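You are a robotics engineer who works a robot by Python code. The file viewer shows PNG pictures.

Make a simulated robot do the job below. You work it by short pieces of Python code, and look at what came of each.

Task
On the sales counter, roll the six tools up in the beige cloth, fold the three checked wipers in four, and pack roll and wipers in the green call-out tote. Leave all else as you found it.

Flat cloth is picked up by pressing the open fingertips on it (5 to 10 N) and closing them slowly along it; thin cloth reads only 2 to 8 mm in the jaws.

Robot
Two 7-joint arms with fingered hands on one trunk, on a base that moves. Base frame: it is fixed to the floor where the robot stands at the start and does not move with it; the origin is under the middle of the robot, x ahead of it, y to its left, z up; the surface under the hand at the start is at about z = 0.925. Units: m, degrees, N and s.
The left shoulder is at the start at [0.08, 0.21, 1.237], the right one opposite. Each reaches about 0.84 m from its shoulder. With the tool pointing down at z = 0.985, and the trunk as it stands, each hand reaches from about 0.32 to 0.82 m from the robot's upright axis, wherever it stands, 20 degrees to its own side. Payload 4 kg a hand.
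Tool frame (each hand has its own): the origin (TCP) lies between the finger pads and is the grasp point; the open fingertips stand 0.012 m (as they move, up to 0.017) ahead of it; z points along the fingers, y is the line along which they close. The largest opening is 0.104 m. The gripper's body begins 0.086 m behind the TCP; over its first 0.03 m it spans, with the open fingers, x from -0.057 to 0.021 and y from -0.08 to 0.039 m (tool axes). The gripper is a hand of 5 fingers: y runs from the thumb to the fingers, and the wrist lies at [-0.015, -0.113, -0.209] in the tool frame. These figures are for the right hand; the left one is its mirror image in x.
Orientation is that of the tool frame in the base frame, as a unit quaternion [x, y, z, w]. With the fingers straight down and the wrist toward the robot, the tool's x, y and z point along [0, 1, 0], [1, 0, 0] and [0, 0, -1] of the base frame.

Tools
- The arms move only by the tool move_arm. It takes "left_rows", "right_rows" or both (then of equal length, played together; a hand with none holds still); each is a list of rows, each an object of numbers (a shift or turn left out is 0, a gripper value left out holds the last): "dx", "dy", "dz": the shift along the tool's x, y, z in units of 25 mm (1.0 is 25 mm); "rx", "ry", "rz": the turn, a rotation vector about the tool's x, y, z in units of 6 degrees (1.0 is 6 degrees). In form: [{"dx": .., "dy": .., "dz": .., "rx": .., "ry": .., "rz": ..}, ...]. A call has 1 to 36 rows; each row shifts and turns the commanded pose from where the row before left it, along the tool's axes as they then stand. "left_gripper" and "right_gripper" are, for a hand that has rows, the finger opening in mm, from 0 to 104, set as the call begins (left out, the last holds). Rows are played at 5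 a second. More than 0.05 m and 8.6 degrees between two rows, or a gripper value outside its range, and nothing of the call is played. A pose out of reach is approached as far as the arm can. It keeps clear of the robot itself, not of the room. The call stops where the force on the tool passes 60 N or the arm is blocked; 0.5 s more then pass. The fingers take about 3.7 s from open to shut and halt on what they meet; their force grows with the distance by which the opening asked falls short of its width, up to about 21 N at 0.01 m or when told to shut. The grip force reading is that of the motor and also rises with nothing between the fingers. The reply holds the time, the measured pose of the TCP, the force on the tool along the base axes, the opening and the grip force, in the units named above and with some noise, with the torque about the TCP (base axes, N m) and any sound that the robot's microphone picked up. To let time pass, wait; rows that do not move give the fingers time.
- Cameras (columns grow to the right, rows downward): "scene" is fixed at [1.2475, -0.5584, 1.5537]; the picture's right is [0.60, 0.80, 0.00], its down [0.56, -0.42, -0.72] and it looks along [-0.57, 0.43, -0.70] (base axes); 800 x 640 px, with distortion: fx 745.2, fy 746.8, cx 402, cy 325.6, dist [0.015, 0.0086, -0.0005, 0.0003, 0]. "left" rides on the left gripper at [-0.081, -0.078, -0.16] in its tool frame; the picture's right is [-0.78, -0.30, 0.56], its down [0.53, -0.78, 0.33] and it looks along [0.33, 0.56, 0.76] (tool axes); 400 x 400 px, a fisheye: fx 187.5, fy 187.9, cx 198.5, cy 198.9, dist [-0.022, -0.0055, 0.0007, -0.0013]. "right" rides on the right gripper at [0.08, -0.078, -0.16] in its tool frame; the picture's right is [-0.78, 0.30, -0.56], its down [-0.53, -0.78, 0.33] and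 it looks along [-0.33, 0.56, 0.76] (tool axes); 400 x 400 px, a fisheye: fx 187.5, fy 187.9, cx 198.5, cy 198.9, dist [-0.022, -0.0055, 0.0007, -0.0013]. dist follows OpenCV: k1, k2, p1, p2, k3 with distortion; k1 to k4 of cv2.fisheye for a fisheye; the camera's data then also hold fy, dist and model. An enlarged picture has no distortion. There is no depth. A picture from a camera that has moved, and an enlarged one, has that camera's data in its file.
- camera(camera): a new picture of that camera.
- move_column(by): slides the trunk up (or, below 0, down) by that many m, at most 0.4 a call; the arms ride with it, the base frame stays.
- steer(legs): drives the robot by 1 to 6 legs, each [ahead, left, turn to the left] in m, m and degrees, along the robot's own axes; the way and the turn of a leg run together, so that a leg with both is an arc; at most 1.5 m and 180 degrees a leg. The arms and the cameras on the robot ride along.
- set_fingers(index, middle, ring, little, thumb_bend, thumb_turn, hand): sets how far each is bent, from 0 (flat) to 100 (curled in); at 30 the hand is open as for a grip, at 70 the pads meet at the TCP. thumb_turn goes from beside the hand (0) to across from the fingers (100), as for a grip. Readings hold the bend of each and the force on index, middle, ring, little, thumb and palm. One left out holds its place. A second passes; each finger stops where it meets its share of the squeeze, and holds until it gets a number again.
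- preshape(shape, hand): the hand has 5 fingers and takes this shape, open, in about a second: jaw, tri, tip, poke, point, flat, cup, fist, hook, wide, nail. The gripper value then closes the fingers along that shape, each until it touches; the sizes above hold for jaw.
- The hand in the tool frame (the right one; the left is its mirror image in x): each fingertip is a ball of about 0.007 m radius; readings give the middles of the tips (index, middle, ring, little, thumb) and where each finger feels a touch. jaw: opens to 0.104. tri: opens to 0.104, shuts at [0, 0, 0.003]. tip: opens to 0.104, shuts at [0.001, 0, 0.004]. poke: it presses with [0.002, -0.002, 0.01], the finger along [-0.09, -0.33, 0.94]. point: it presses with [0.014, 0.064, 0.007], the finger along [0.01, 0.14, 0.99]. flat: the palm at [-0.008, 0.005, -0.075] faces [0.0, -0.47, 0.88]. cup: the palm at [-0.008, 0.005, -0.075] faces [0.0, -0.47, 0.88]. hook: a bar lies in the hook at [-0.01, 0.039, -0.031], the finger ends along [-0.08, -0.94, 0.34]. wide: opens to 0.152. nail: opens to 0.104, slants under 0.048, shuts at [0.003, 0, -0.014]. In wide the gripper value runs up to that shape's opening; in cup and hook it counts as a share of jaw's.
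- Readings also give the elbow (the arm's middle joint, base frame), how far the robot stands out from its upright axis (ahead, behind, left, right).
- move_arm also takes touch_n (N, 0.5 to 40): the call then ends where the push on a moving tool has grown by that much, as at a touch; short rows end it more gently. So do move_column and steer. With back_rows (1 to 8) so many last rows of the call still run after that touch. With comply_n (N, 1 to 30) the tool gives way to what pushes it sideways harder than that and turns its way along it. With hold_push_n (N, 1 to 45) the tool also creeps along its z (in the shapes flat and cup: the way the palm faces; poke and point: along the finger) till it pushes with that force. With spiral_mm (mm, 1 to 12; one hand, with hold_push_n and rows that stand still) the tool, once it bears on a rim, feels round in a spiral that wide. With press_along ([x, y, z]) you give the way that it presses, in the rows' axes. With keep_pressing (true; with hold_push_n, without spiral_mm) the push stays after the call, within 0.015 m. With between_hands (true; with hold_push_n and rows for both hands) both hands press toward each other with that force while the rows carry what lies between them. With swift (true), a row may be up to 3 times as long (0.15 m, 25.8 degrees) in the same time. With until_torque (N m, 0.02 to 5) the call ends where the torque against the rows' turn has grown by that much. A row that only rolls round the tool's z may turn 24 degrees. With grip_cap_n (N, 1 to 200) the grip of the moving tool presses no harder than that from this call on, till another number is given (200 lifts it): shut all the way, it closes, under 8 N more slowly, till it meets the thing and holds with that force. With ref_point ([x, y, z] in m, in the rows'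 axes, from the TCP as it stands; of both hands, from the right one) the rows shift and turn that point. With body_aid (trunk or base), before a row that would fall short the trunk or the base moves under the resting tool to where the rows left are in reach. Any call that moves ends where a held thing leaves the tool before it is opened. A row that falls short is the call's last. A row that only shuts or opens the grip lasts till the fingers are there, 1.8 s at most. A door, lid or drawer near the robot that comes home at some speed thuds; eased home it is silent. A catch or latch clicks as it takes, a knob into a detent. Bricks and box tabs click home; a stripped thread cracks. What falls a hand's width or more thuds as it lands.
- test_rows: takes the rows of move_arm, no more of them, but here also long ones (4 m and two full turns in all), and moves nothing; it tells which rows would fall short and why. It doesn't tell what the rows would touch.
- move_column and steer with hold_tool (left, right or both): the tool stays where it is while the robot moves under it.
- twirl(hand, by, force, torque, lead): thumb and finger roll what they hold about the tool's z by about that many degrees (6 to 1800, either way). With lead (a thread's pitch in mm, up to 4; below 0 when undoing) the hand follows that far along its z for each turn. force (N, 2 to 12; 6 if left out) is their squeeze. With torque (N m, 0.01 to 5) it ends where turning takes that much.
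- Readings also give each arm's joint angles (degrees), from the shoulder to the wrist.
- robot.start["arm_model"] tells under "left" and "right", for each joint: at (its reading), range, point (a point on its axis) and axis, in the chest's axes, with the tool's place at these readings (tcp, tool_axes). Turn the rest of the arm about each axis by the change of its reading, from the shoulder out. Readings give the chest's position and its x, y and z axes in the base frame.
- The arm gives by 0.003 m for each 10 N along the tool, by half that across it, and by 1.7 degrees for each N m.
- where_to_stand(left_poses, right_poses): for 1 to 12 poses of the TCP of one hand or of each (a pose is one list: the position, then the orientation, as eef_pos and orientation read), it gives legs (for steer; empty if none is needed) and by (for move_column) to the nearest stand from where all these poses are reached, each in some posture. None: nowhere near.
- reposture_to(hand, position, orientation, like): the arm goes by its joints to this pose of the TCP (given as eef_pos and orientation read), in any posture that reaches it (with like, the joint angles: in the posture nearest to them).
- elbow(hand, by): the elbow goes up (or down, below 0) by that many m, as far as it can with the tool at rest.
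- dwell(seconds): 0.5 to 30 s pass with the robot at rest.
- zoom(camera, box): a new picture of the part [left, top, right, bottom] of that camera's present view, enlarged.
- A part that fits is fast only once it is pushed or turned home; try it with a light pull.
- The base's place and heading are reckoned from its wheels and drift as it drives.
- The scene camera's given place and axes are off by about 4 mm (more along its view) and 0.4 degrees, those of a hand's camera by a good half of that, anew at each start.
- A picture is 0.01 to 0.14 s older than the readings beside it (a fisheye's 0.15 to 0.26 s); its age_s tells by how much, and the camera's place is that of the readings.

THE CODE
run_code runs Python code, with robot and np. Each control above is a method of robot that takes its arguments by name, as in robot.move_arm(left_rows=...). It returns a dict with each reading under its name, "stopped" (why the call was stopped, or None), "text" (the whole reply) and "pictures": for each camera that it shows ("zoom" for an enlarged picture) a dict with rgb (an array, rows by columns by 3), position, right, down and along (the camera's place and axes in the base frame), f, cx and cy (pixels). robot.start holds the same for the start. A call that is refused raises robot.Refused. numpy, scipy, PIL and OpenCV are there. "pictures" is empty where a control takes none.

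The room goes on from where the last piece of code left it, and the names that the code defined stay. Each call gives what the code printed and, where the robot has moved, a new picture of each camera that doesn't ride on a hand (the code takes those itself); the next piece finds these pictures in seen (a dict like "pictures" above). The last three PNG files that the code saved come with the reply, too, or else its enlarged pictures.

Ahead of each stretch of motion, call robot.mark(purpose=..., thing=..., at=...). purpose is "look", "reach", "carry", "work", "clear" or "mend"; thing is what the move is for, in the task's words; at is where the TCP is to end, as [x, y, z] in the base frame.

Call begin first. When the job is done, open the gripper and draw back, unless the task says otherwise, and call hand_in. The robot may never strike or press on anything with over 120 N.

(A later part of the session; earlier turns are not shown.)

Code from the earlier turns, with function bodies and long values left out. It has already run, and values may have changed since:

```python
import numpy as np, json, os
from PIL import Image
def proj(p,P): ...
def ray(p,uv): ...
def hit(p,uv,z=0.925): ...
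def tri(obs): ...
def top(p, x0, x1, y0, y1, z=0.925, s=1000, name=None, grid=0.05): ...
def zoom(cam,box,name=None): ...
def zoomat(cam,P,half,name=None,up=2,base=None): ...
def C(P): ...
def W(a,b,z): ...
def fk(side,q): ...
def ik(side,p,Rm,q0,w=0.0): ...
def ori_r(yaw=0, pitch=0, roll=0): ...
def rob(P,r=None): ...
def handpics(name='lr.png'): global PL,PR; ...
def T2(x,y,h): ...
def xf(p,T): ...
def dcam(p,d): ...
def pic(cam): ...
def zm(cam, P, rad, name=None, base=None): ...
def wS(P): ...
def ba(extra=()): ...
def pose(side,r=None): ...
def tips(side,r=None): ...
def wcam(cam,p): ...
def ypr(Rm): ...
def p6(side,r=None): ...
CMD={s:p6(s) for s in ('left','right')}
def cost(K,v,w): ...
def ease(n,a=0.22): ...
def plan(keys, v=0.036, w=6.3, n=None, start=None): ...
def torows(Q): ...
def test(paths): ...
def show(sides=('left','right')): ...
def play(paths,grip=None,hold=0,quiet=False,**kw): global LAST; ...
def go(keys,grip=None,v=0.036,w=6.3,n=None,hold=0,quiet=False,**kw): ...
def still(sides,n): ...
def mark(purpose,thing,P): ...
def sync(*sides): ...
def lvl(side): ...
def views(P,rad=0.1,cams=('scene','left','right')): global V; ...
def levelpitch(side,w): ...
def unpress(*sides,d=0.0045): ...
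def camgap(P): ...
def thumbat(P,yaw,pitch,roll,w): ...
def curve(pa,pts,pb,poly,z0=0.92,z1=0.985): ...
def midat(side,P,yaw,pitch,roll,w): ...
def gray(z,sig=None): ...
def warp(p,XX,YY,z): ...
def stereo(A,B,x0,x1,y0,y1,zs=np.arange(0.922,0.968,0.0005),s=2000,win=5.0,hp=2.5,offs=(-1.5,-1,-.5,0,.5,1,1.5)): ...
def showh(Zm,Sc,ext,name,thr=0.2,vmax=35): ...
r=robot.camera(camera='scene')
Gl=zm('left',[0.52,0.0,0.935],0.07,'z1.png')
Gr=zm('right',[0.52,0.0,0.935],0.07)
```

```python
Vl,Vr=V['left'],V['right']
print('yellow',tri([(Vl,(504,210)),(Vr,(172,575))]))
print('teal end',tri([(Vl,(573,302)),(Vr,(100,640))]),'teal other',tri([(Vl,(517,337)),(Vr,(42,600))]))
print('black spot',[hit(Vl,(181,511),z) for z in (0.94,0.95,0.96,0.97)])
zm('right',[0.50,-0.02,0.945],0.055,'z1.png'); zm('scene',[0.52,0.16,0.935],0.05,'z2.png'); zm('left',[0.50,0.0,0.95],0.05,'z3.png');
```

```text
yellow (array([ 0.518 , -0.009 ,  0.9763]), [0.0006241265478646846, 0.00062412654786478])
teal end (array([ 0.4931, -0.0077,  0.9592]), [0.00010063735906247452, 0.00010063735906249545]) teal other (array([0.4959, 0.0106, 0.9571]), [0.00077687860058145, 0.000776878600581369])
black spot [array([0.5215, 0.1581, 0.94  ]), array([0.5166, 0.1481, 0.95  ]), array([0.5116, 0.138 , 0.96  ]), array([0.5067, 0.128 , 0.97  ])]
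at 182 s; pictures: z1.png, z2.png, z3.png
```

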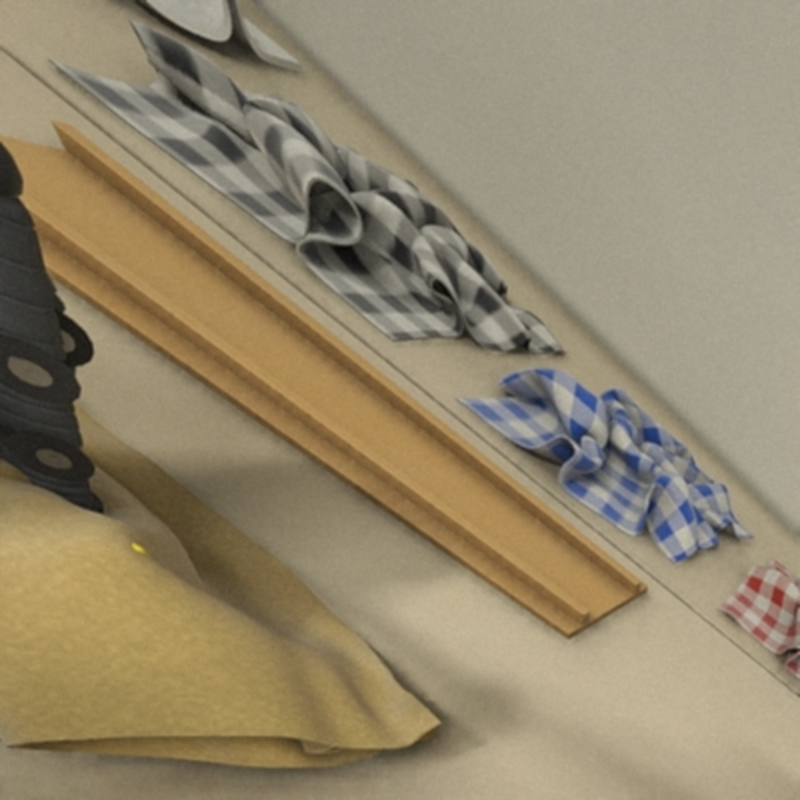

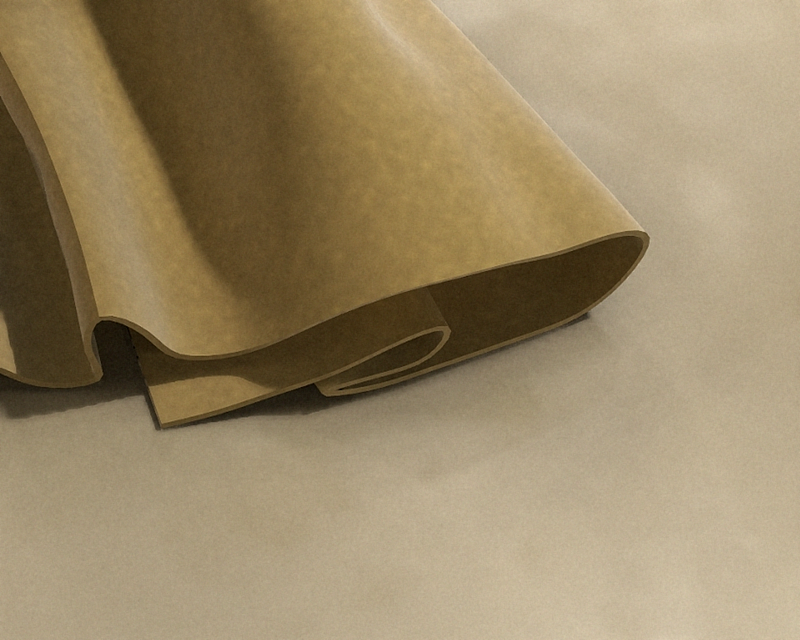

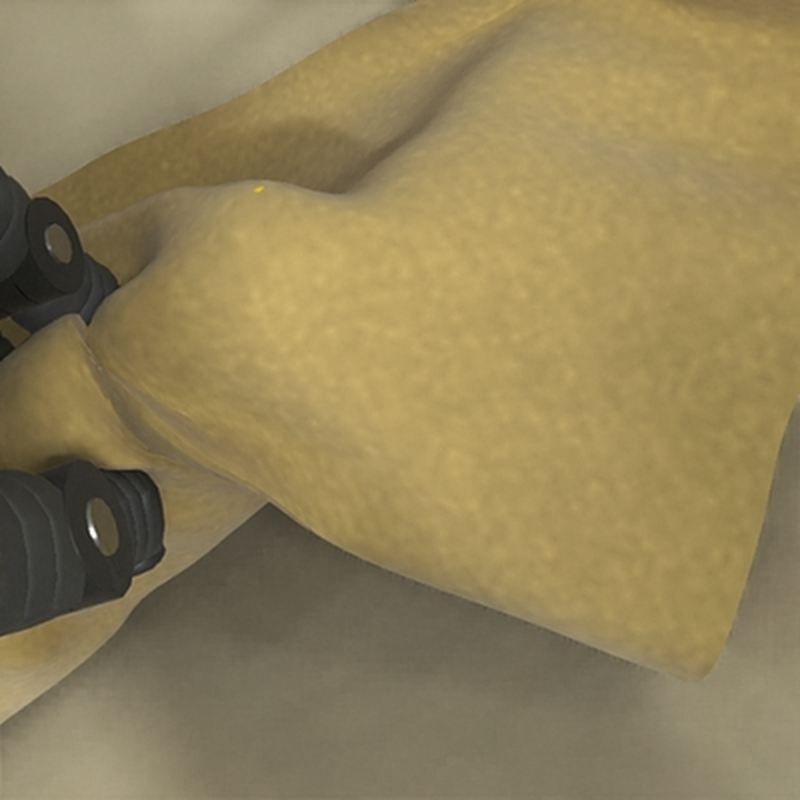

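```python
mark('mend','the roll (set it down)',[0.515,0.034,0.948])
go({'left':[[0.517,0.034,0.949,-7,2,0]]},v=0.007,quiet=True)
go({'left':[[0.517,0.034,0.953,-7,2,0]]},n=2,hold=3,grip={'left':56},quiet=True)
go({'left':[[0.52,0.04,0.985,-7,4,0],[0.545,0.10,1.02,-10,10,0]]},v=0.025)
views([0.52,0.04,0.935],0.11)
```

```text
left [  0.5451   0.0998   1.021  -10.0943  10.1691   0.2742] err mm [ 0.1 -0.2  1. ] F [-0.6, 0.8, 0.6] open 0.0561 grip 0.1 ff [0.1, 0.1, 0.0, 0.0, 0.1, 0.1] elbow [0.191 0.029 1.022] q [-53.8, 46.6, 56.3, 106.6, -23.1, -84.5, -28.0]
  | left joints allow a turn about the tool's z of: [200.0, -190.0]
at 186 s; pictures: scene, z1.png, z2.png, z3.png
```

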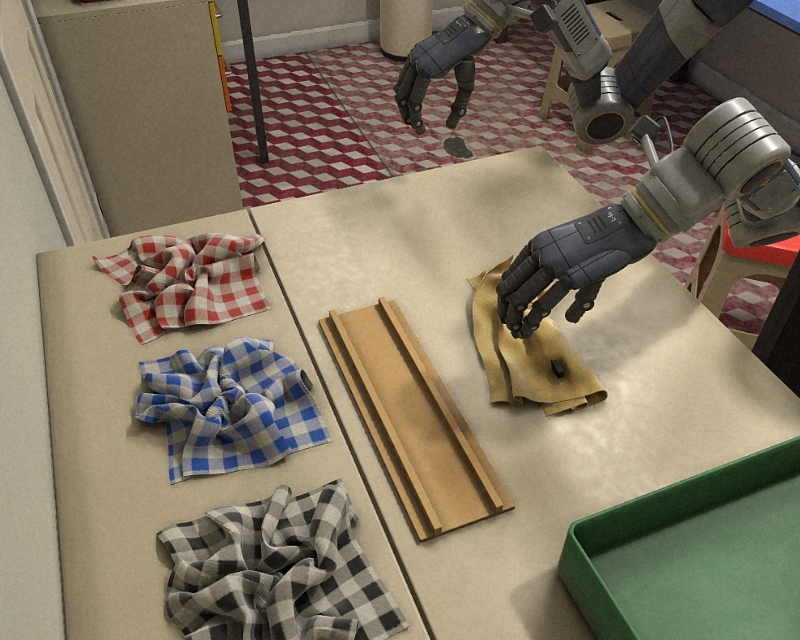

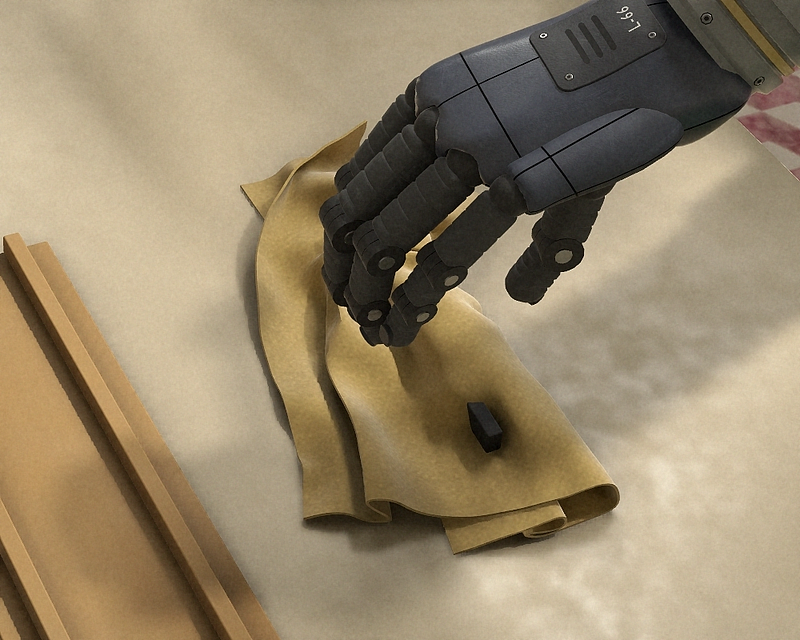

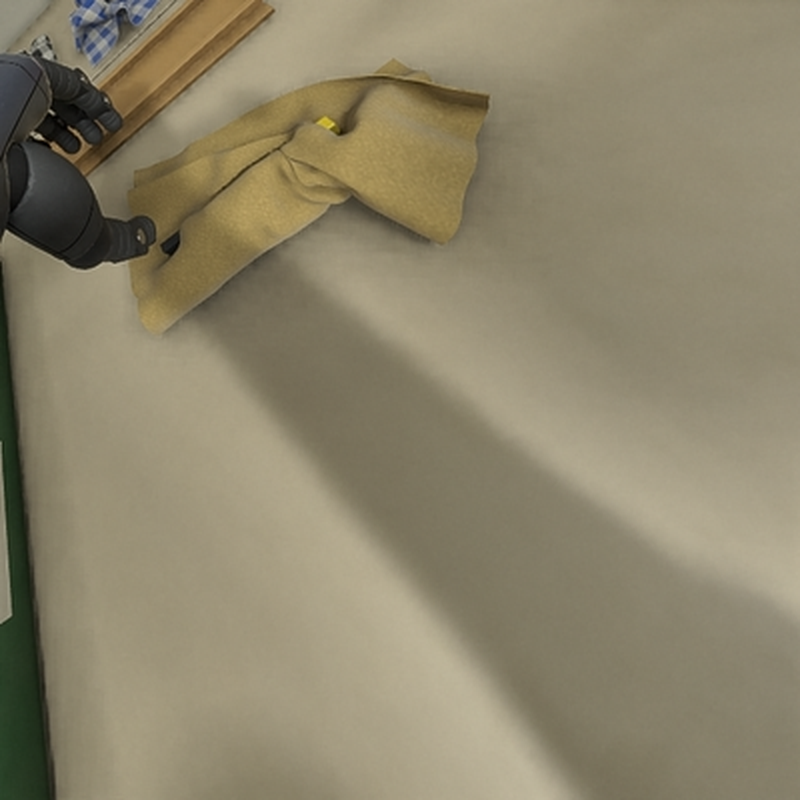

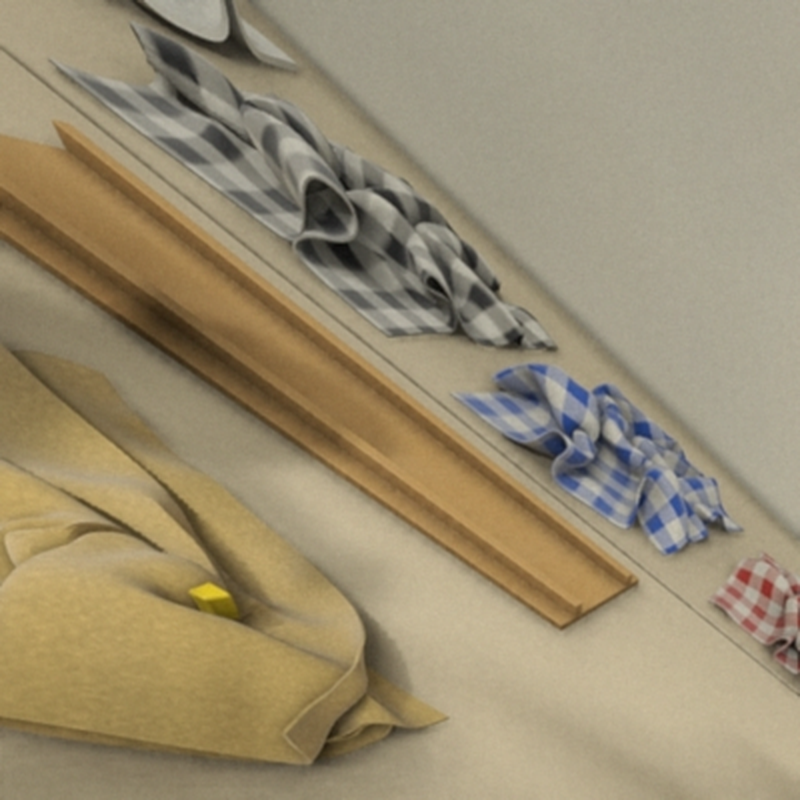

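```python
sync('left')
Gl=zm('left',[0.52,0.04,0.935],0.085,'z1.png'); Gs=zm('scene',[0.53,0.11,0.935],0.07,'z2.png'); Gr=zm('right',[0.52,0.0,0.935],0.08,'z3.png')
```

```text
at 186 s; pictures: z1.png, z2.png, z3.png
```

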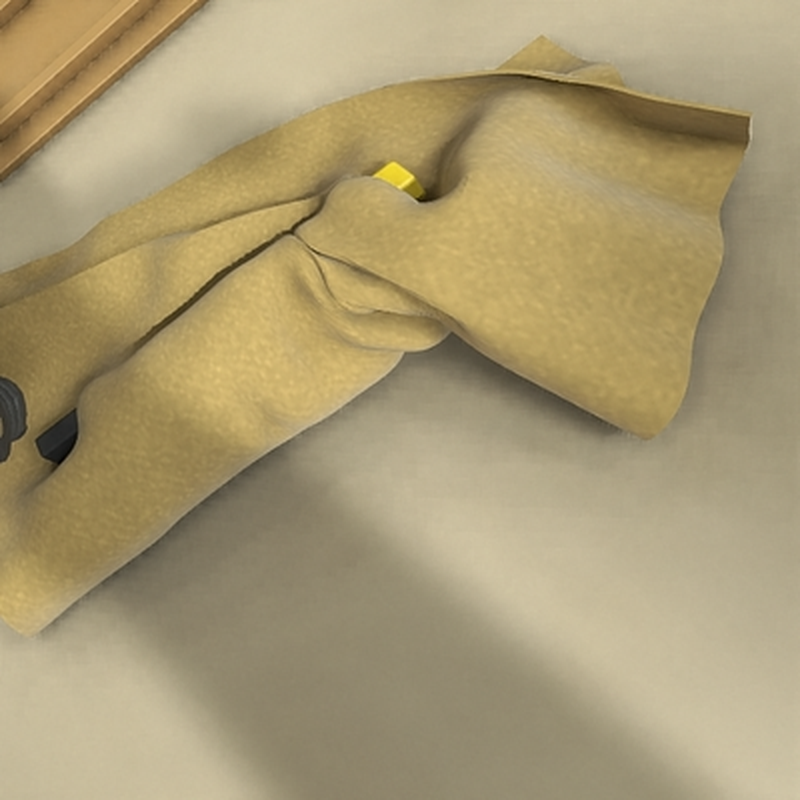

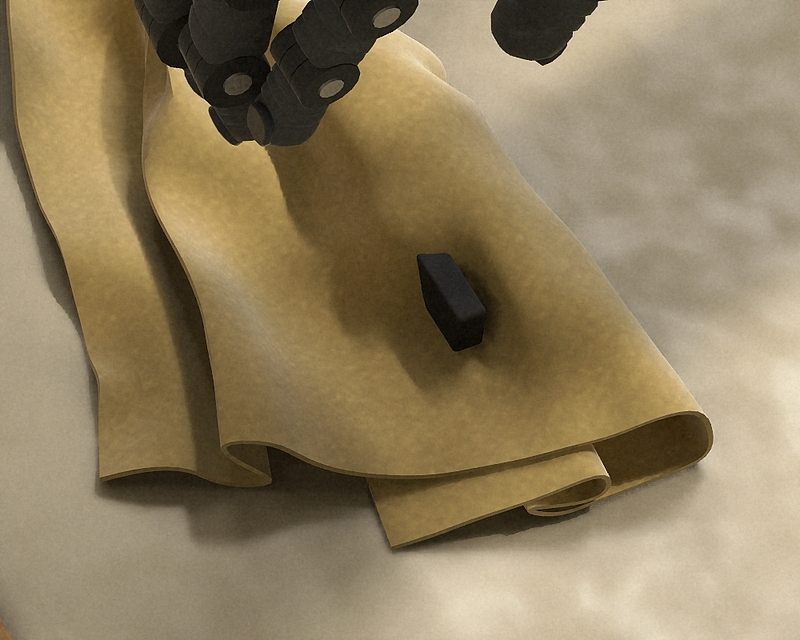

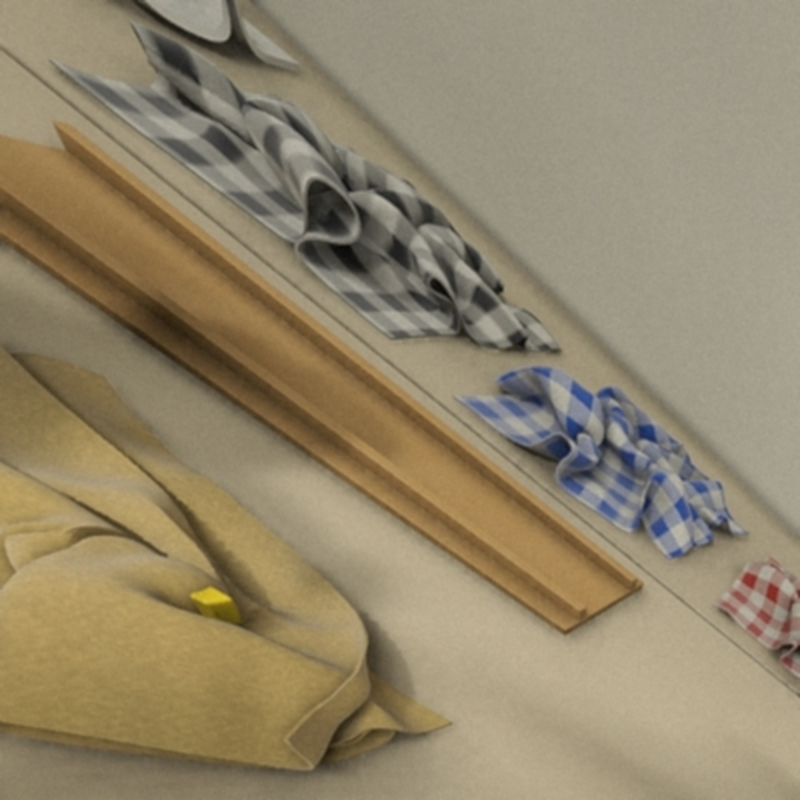

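```python
Tl=zm('left',[0.51,0.125,0.945],0.022,'z1.png'); Ts=zm('scene',[0.51,0.125,0.945],0.025,'z2.png')
print('yellow end',tri([(Gl,(396,162)),(Gr,(210,587))]),tri([(Gl,(416,176)),(Gr,(232,597))]))
print([hit(Gs,(470,318),z) for z in (0.94,0.945,0.95)],[hit(Gl,(45,448),z) for z in (0.94,0.945,0.95)])
top(Gl,0.44,0.62,-0.1,0.18,z=0.94,s=4000,name='z3.png',grid=0.02);
```

```text
yellow end (array([ 0.5218, -0.0125,  0.9638]), [0.00047133117183460695, 0.00047133117183492207]) (array([ 0.5216, -0.0146,  0.9585]), [0.003974510673049082, 0.003974510673049022])
[array([0.5192, 0.119 , 0.94  ]), array([0.5223, 0.1228, 0.945 ]), array([0.5253, 0.1265, 0.95  ])] [array([0.5261, 0.1256, 0.94  ]), array([0.5239, 0.1236, 0.945 ]), array([0.5216, 0.1217, 0.95  ])]
at 186 s; pictures: z1.png, z2.png, z3.png
```

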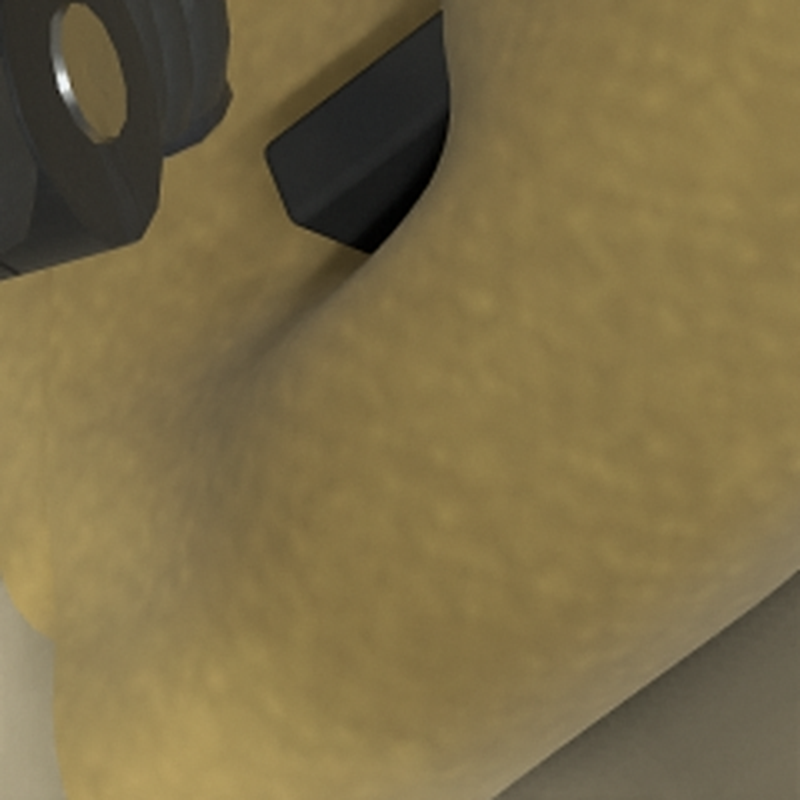

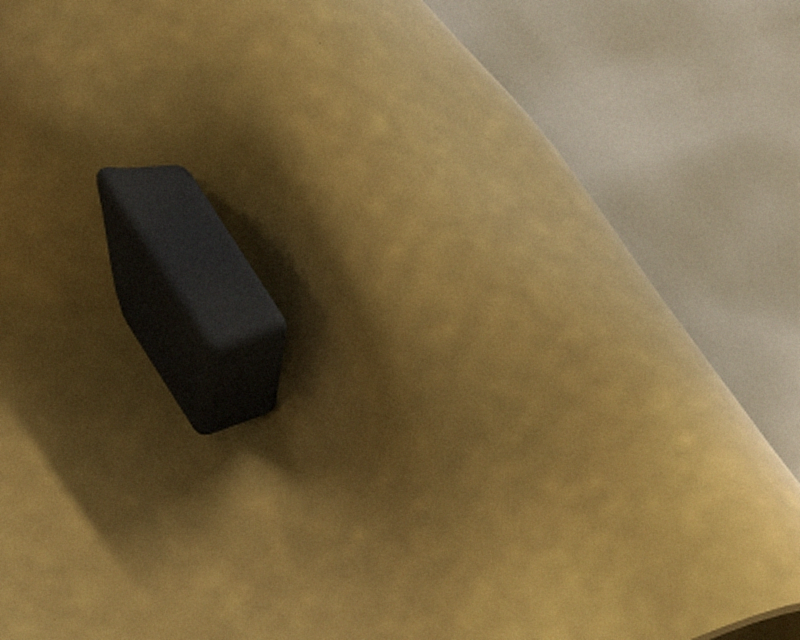

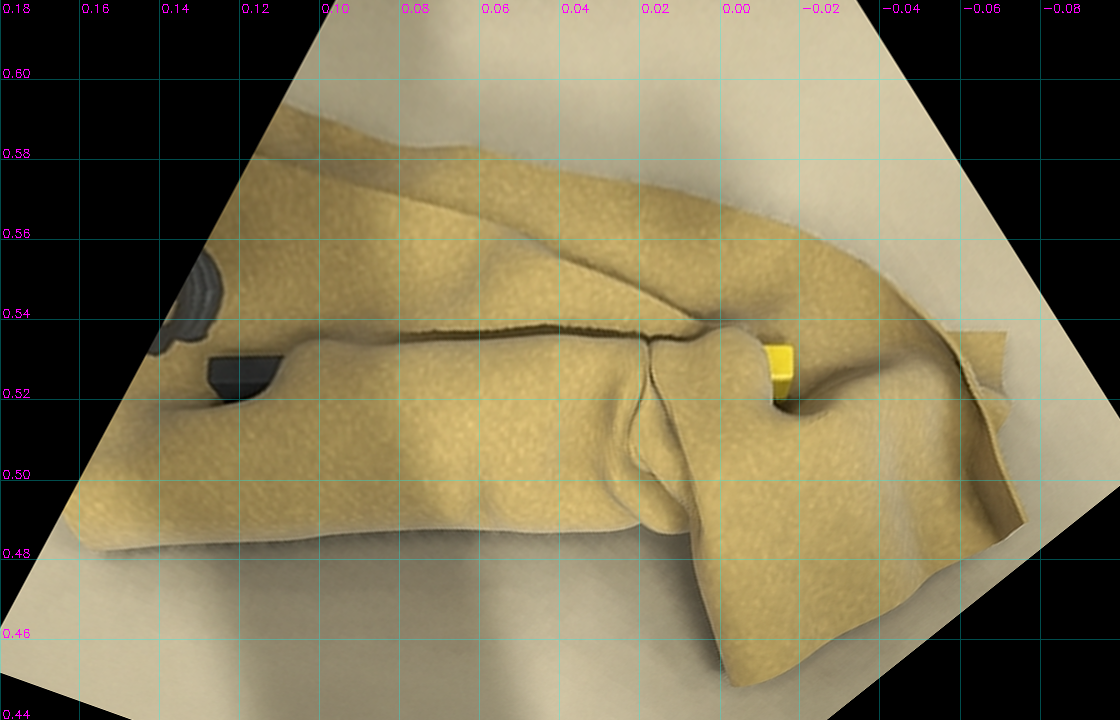

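```python
import inspect
show(['left','right'])
print(CMD)
views([0.53,0.05,0.94],0.16,['scene','left','right'])
```

```text
left [  0.5451   0.0998   1.021  -10.0943  10.1691   0.2742] err mm [0. 0. 0.] F [-0.6, 0.8, 0.6] open 0.0561 grip 0.1 ff [0.1, 0.1, 0.0, 0.0, 0.1, 0.1] elbow [0.191 0.029 1.022] q [-53.8, 46.6, 56.3, 106.6, -23.1, -84.5, -28.0]
right [ 0.5009 -0.2899  1.0309  0.0247  5.2058 -0.0052] err mm [0.9 0.1 0.9] F [-0.5, -0.8, -0.9] open 0.0352 grip 0.1 ff [0.0, 0.1, 0.0, 0.1, 0.1, 0.0] elbow [ 0.196 -0.325  0.984] q [40.8, 36.0, -28.3, 112.3, 23.8, -99.6, 2.6]
  | left joints allow a turn about the tool's z of: [200.0, -190.0]
{'left': array([  0.5451,   0.0998,   1.021 , -10.0943,  10.1691,   0.2742]), 'right': array([ 0.5 , -0.29,  1.03,  0.  ,  5.  , -0.  ])}
at 186 s; pictures: z1.png, z2.png, z3.png
```

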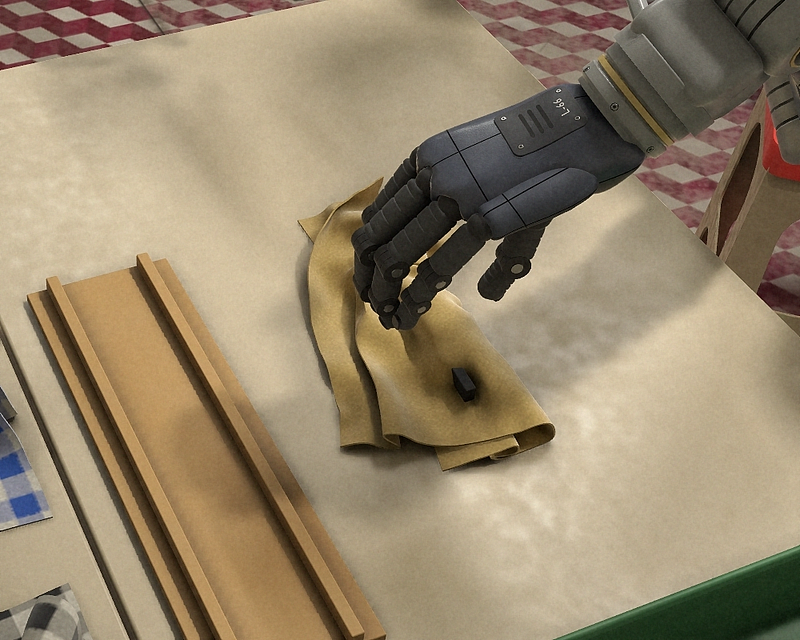

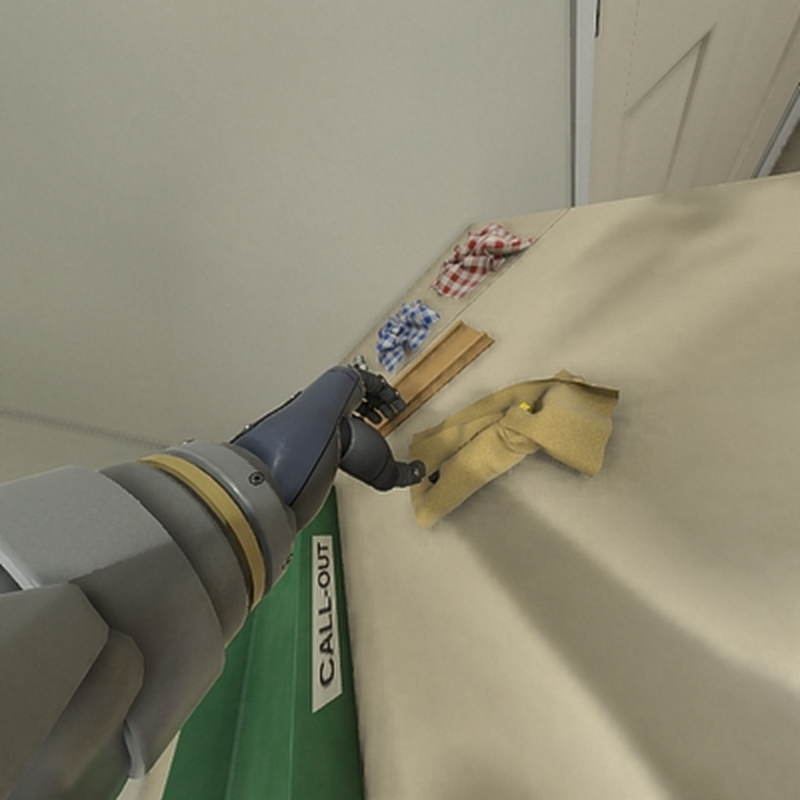

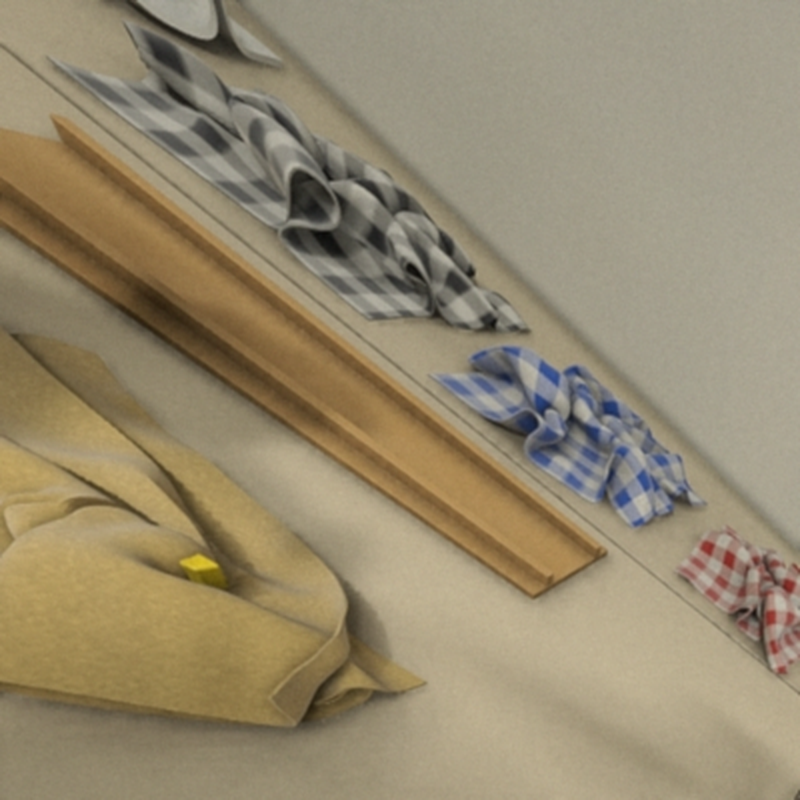

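```python
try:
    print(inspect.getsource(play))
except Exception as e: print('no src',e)
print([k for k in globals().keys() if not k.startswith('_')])
views([0.523,0.11,0.94],0.045,['scene','left'])
V1=dict(V)
g=zm('left',[0.522,0.0,0.95],0.07,'z3.png')
```

```text
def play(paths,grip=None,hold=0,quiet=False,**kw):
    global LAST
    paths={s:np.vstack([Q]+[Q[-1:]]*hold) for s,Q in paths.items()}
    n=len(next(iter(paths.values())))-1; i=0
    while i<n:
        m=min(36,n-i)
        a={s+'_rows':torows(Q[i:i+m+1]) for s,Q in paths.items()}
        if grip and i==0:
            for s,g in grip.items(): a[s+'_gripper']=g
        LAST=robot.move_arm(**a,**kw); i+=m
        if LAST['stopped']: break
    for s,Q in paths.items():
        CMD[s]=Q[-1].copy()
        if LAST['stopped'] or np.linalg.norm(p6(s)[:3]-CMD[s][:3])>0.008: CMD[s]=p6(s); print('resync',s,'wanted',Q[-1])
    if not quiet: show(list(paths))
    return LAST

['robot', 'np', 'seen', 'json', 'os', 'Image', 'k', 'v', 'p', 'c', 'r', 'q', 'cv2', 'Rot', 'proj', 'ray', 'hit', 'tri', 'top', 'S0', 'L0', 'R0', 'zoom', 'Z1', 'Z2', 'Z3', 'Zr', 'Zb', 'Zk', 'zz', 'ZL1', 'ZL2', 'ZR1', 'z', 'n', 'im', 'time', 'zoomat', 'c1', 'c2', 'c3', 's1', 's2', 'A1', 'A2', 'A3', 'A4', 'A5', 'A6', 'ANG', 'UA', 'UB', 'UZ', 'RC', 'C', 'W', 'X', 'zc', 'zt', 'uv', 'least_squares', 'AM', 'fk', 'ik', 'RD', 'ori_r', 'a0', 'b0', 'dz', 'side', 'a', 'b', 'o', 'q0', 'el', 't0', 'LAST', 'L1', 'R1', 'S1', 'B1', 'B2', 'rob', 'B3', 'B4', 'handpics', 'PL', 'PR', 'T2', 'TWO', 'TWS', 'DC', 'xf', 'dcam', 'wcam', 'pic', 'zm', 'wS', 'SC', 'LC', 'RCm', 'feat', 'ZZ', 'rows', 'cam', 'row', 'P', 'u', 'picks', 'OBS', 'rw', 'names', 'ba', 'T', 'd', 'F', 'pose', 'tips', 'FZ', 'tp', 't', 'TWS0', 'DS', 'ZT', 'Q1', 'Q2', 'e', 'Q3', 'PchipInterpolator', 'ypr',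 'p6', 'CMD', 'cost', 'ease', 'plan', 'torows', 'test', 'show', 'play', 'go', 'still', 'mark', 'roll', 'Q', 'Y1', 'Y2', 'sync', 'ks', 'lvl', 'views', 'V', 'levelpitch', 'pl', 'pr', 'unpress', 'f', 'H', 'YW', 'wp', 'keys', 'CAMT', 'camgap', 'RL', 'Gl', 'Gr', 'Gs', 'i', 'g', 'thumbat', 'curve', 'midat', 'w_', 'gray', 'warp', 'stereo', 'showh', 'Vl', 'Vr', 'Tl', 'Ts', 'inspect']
at 186 s; pictures: z1.png, z2.png, z3.png
```

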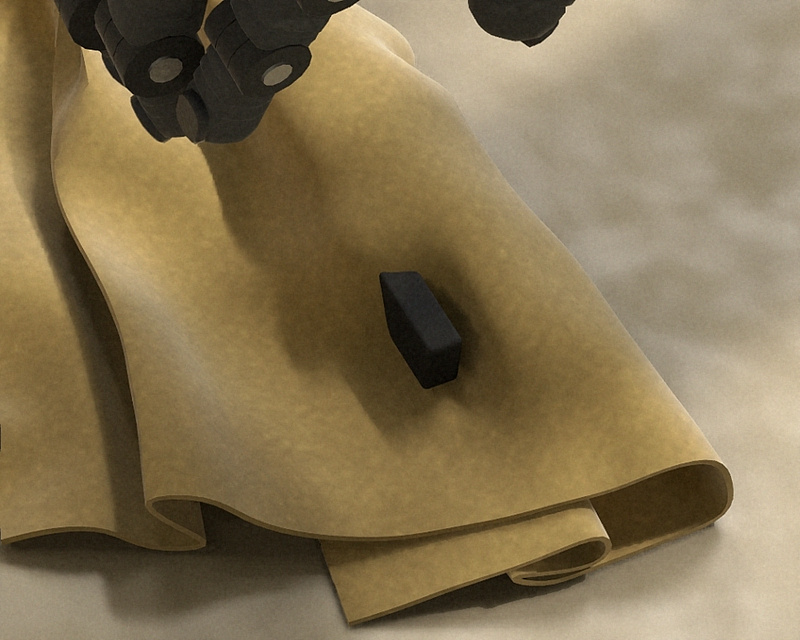

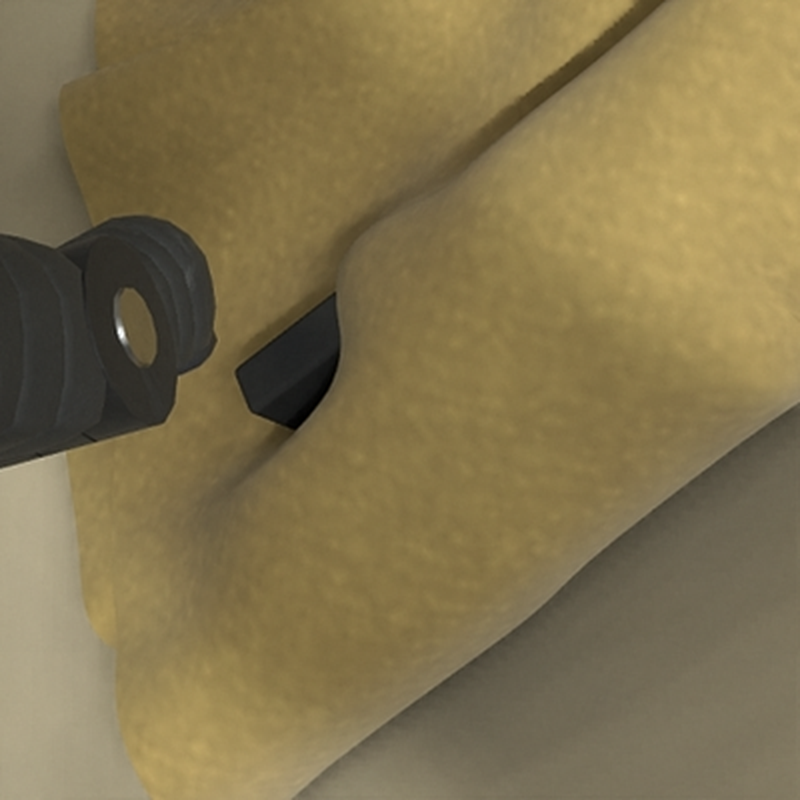

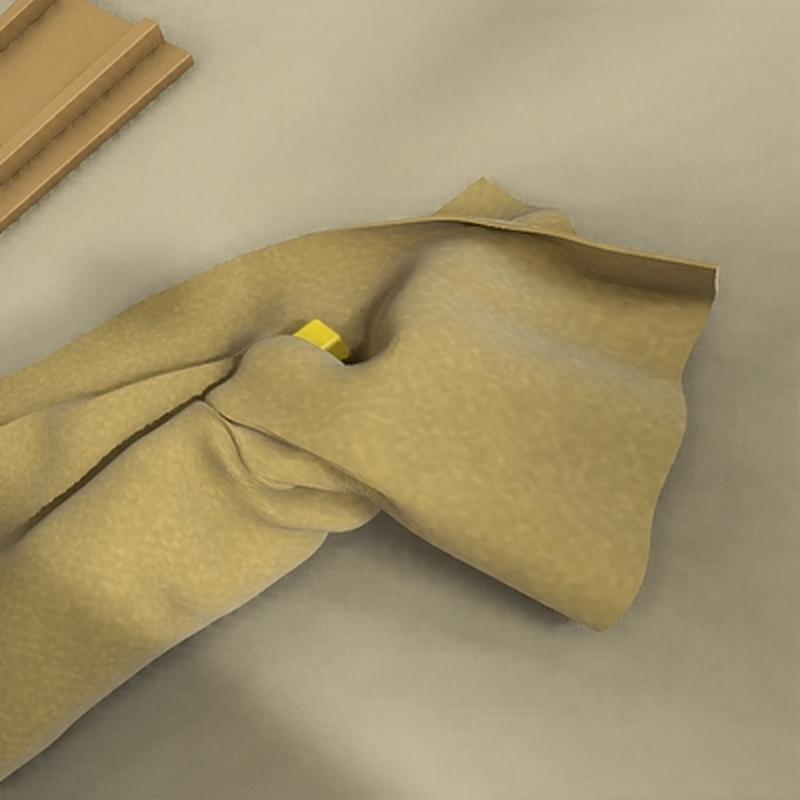

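```python
print(tips('left')); print(tips('right'))
```

```text
[[0.5792 0.0872 1.0232]
 [0.5819 0.105  1.0226]
 [0.5853 0.1204 1.0273]
 [0.5862 0.1361 1.0392]
 [0.5101 0.1059 1.0115]]
[[ 0.5246 -0.2833  1.0292]
 [ 0.5252 -0.3012  1.0298]
 [ 0.5264 -0.3176  1.0324]
 [ 0.5255 -0.3317  1.0453]
 [ 0.4757 -0.2901  1.0254]]
at 186 s; pictures: none, as the robot has not moved
```

```python
A=zm('left',[0.52,0.0,0.94],0.085); B=zm('right',[0.52,0.0,0.94],0.10)
Zm,Sc,ext=stereo(A,B,0.44,0.62,-0.10,0.10,zs=np.arange(0.922,0.975,0.0005))
showh(Zm,Sc,ext,'z1.png',vmax=45)
a=top(A,0.42,0.64,-0.12,0.12,z=0.94,s=3000,grid=0.02); 
Image.fromarray(a).save('z2.png')
B2=zm('right',[0.52,0.03,0.94],0.13,'z3.png')
```

```text
offset -0.5 score 0.22730051
at 186 s; pictures: z1.png, z2.png, z3.png
```

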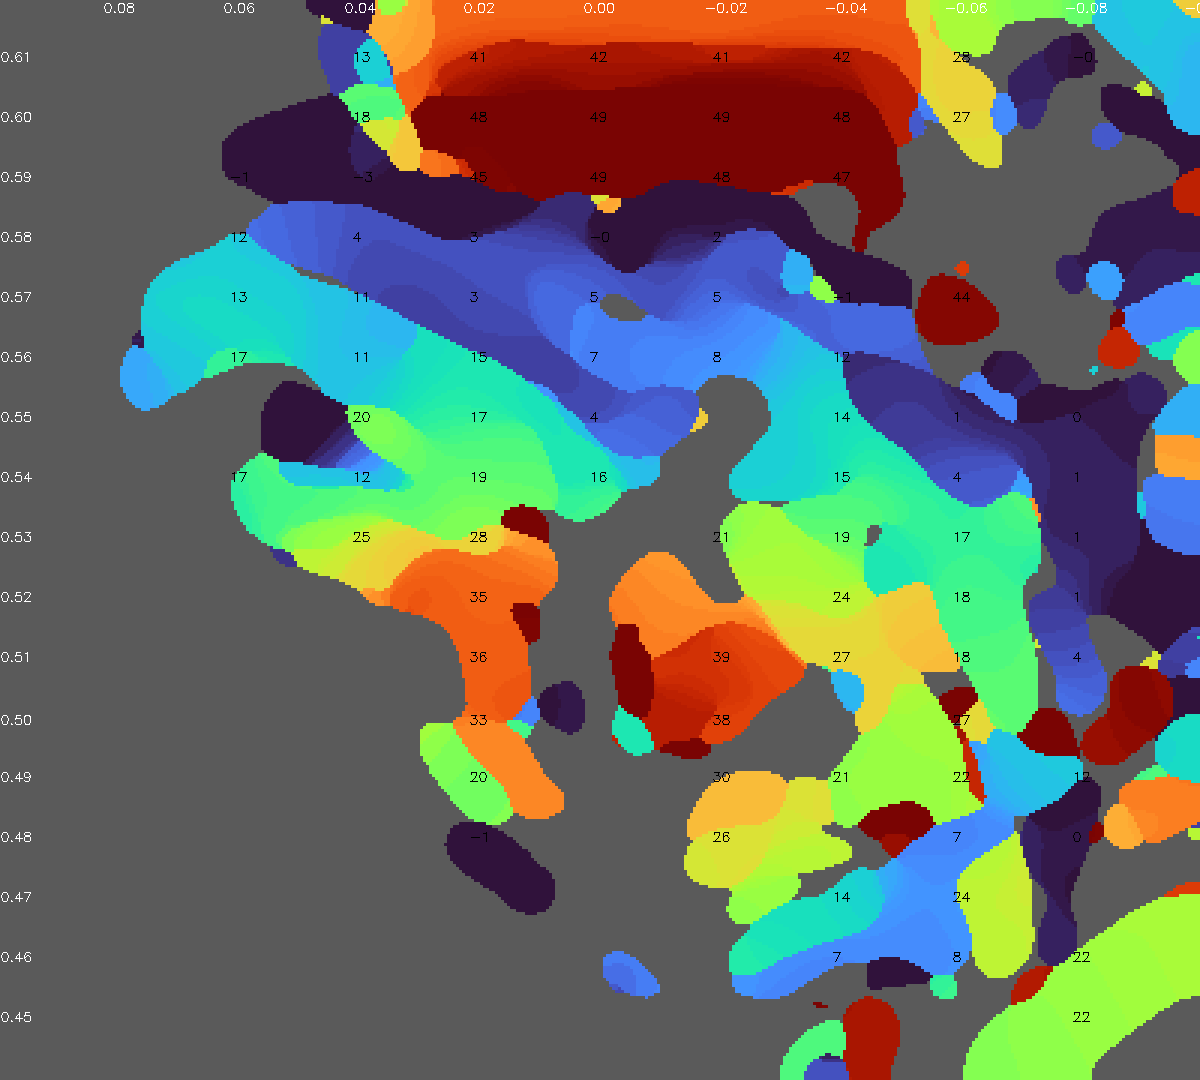

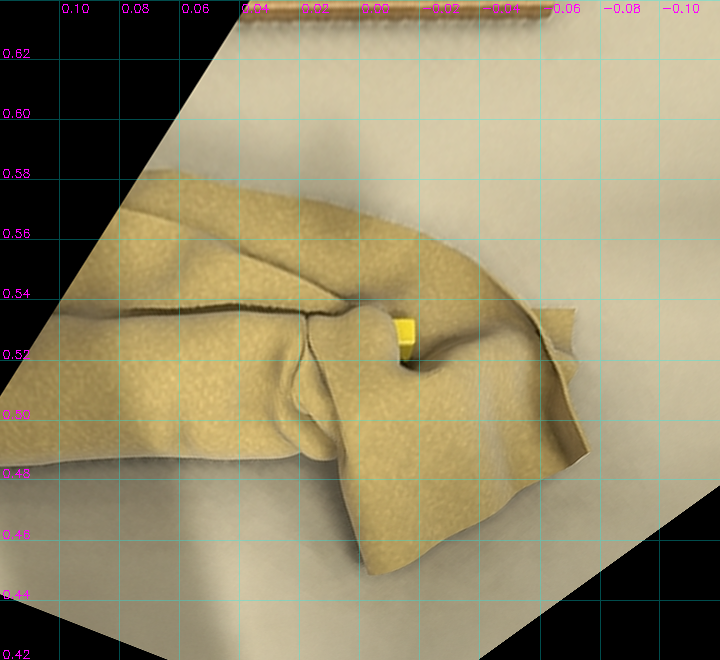

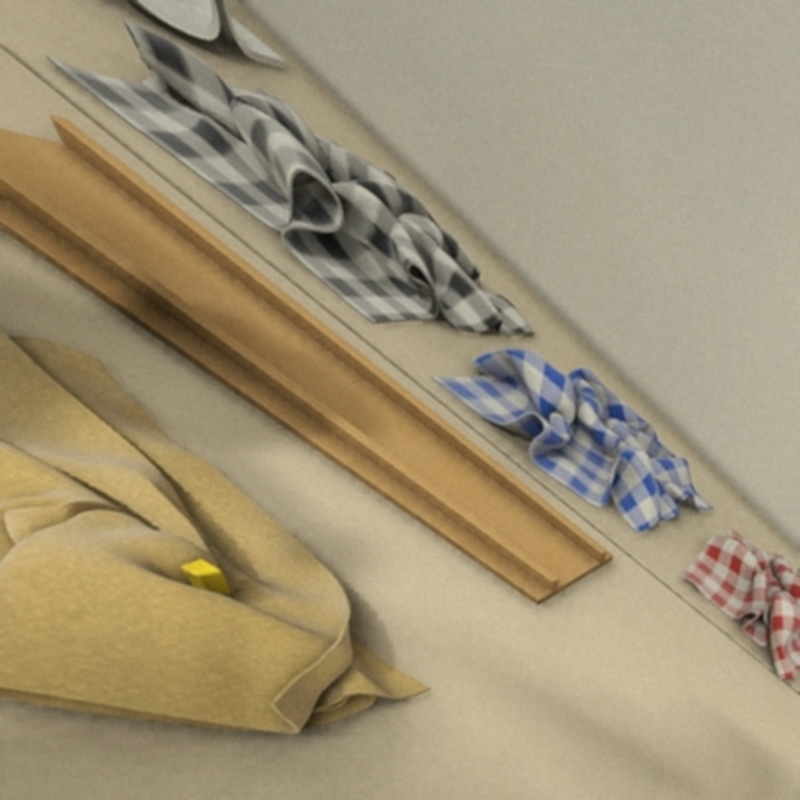

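```python
a,e1=tri([(V1['scene'],(424,349)),(V1['left'],(236,372))]); b,e2=tri([(V1['scene'],(458,334)),(V1['left'],(252,410))]); c,e3=tri([(V1['scene'],(458,377)),(V1['left'],(296,429))])
print(a,e1,b,e2,c,e3)
print(hit(V1['scene'],(381,273),a[2]+0.002),hit(V1['scene'],(417,272),a[2]+0.002))
P=plan({'left':[[0.523,0.118,0.985,0,2,-3]],'right':[[0.505,-0.10,1.0,12,0,6],[0.505,-0.04,0.965,15,-2,8],[0.505,-0.038,0.945,15,-2,8]]})
print(camgap(P)); test(P)
```

```text
[0.5268 0.1241 0.9478] [0.0004697226958092614, 0.00046972269580944424] [0.5205 0.124  0.9493] [0.00018950504803786554, 0.00018950504803795574] [0.5193 0.1242 0.938 ] [0.00039890512712116723, 0.00039890512712105074]
[0.5263 0.1063 0.9498] [0.5201 0.1084 0.9498]
[0.249 0.239 0.217 0.19  0.164 0.138 0.113 0.086 0.058 0.054 0.058]
every row is in reach
left fingertips at the last pose, as now bent (base frame): [[0.917, -0.099, 0.982], [0.933, -0.104, 0.981], [0.95, -0.109, 0.984], [0.965, -0.114, 0.996], [0.941, -0.032, 0.981]]
right fingertips at the last pose, as now bent (base frame): [[0.792, -0.033, 0.941], [0.775, -0.033, 0.939], [0.758, -0.034, 0.941], [0.742, -0.036, 0.951], [0.786, 0.017, 0.943]]
at 186 s; pictures: scene
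```

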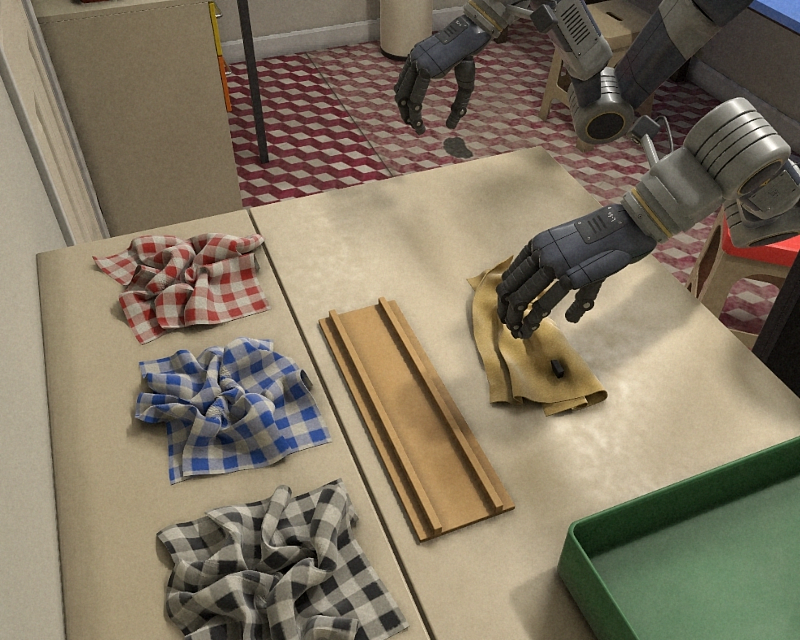

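```python
mark('mend','the yellow tool that went through the beige cloth',[0.523,0.117,0.975])
LAST=robot.preshape(shape='tip',hand='left')
go({'left':[[0.523,0.117,0.975,0,0,-3]],'right':[[0.505,-0.10,1.0,12,0,6],[0.505,-0.04,0.965,15,-2,8],[0.505,-0.038,0.943,15,-2,8]]},grip={'left':18},v=0.028)
print(tips('left'));print(tips('right'))
views([0.523,0.10,0.95],0.06,['scene','left','right'])
```

```text
left [ 0.5225  0.1176  0.9752  0.0389 -0.0189 -3.3549] err mm [-0.5  0.6  0.2] F [-0.4, 0.5, 1.9] open 0.0172 grip 0.1 ff [0.0, 0.0, 0.0, 0.0, 0.0, 0.0] elbow [0.185 0.031 1.017] q [-54.7, 44.9, 60.0, 104.4, -28.9, -87.5, -18.5]
right [ 0.5053 -0.0378  0.9439 15.2324 -1.9428  7.798 ] err mm [0.3 0.2 0.9] F [0.4, -0.1, 2.3] open 0.0352 grip 0.2 ff [0.1, 0.0, 0.0, 0.0, 0.0, 0.1] elbow [ 0.222 -0.257  0.975] q [12.5, 32.6, -39.9, 99.3, 18.2, -87.7, 22.2]
  | left joints allow a turn about the tool's z of: [70.0, -170.0]
  | right joints allow a turn about the tool's z of: [60.0, -180.0]
[[0.5382 0.1179 0.971 ]
 [0.5182 0.1288 1.0214]
 [0.5156 0.1457 1.029 ]
 [0.5149 0.1582 1.0354]
 [0.5051 0.1176 0.9723]]
[[ 0.5259 -0.0248  0.9402]
 [ 0.5312 -0.0419  0.9383]
 [ 0.5369 -0.0575  0.9385]
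 [ 0.5417 -0.0725  0.9493]
 [ 0.4804 -0.0443  0.9416]]
at 190 s; pictures: scene, z1.png, z2.png, z3.png
```

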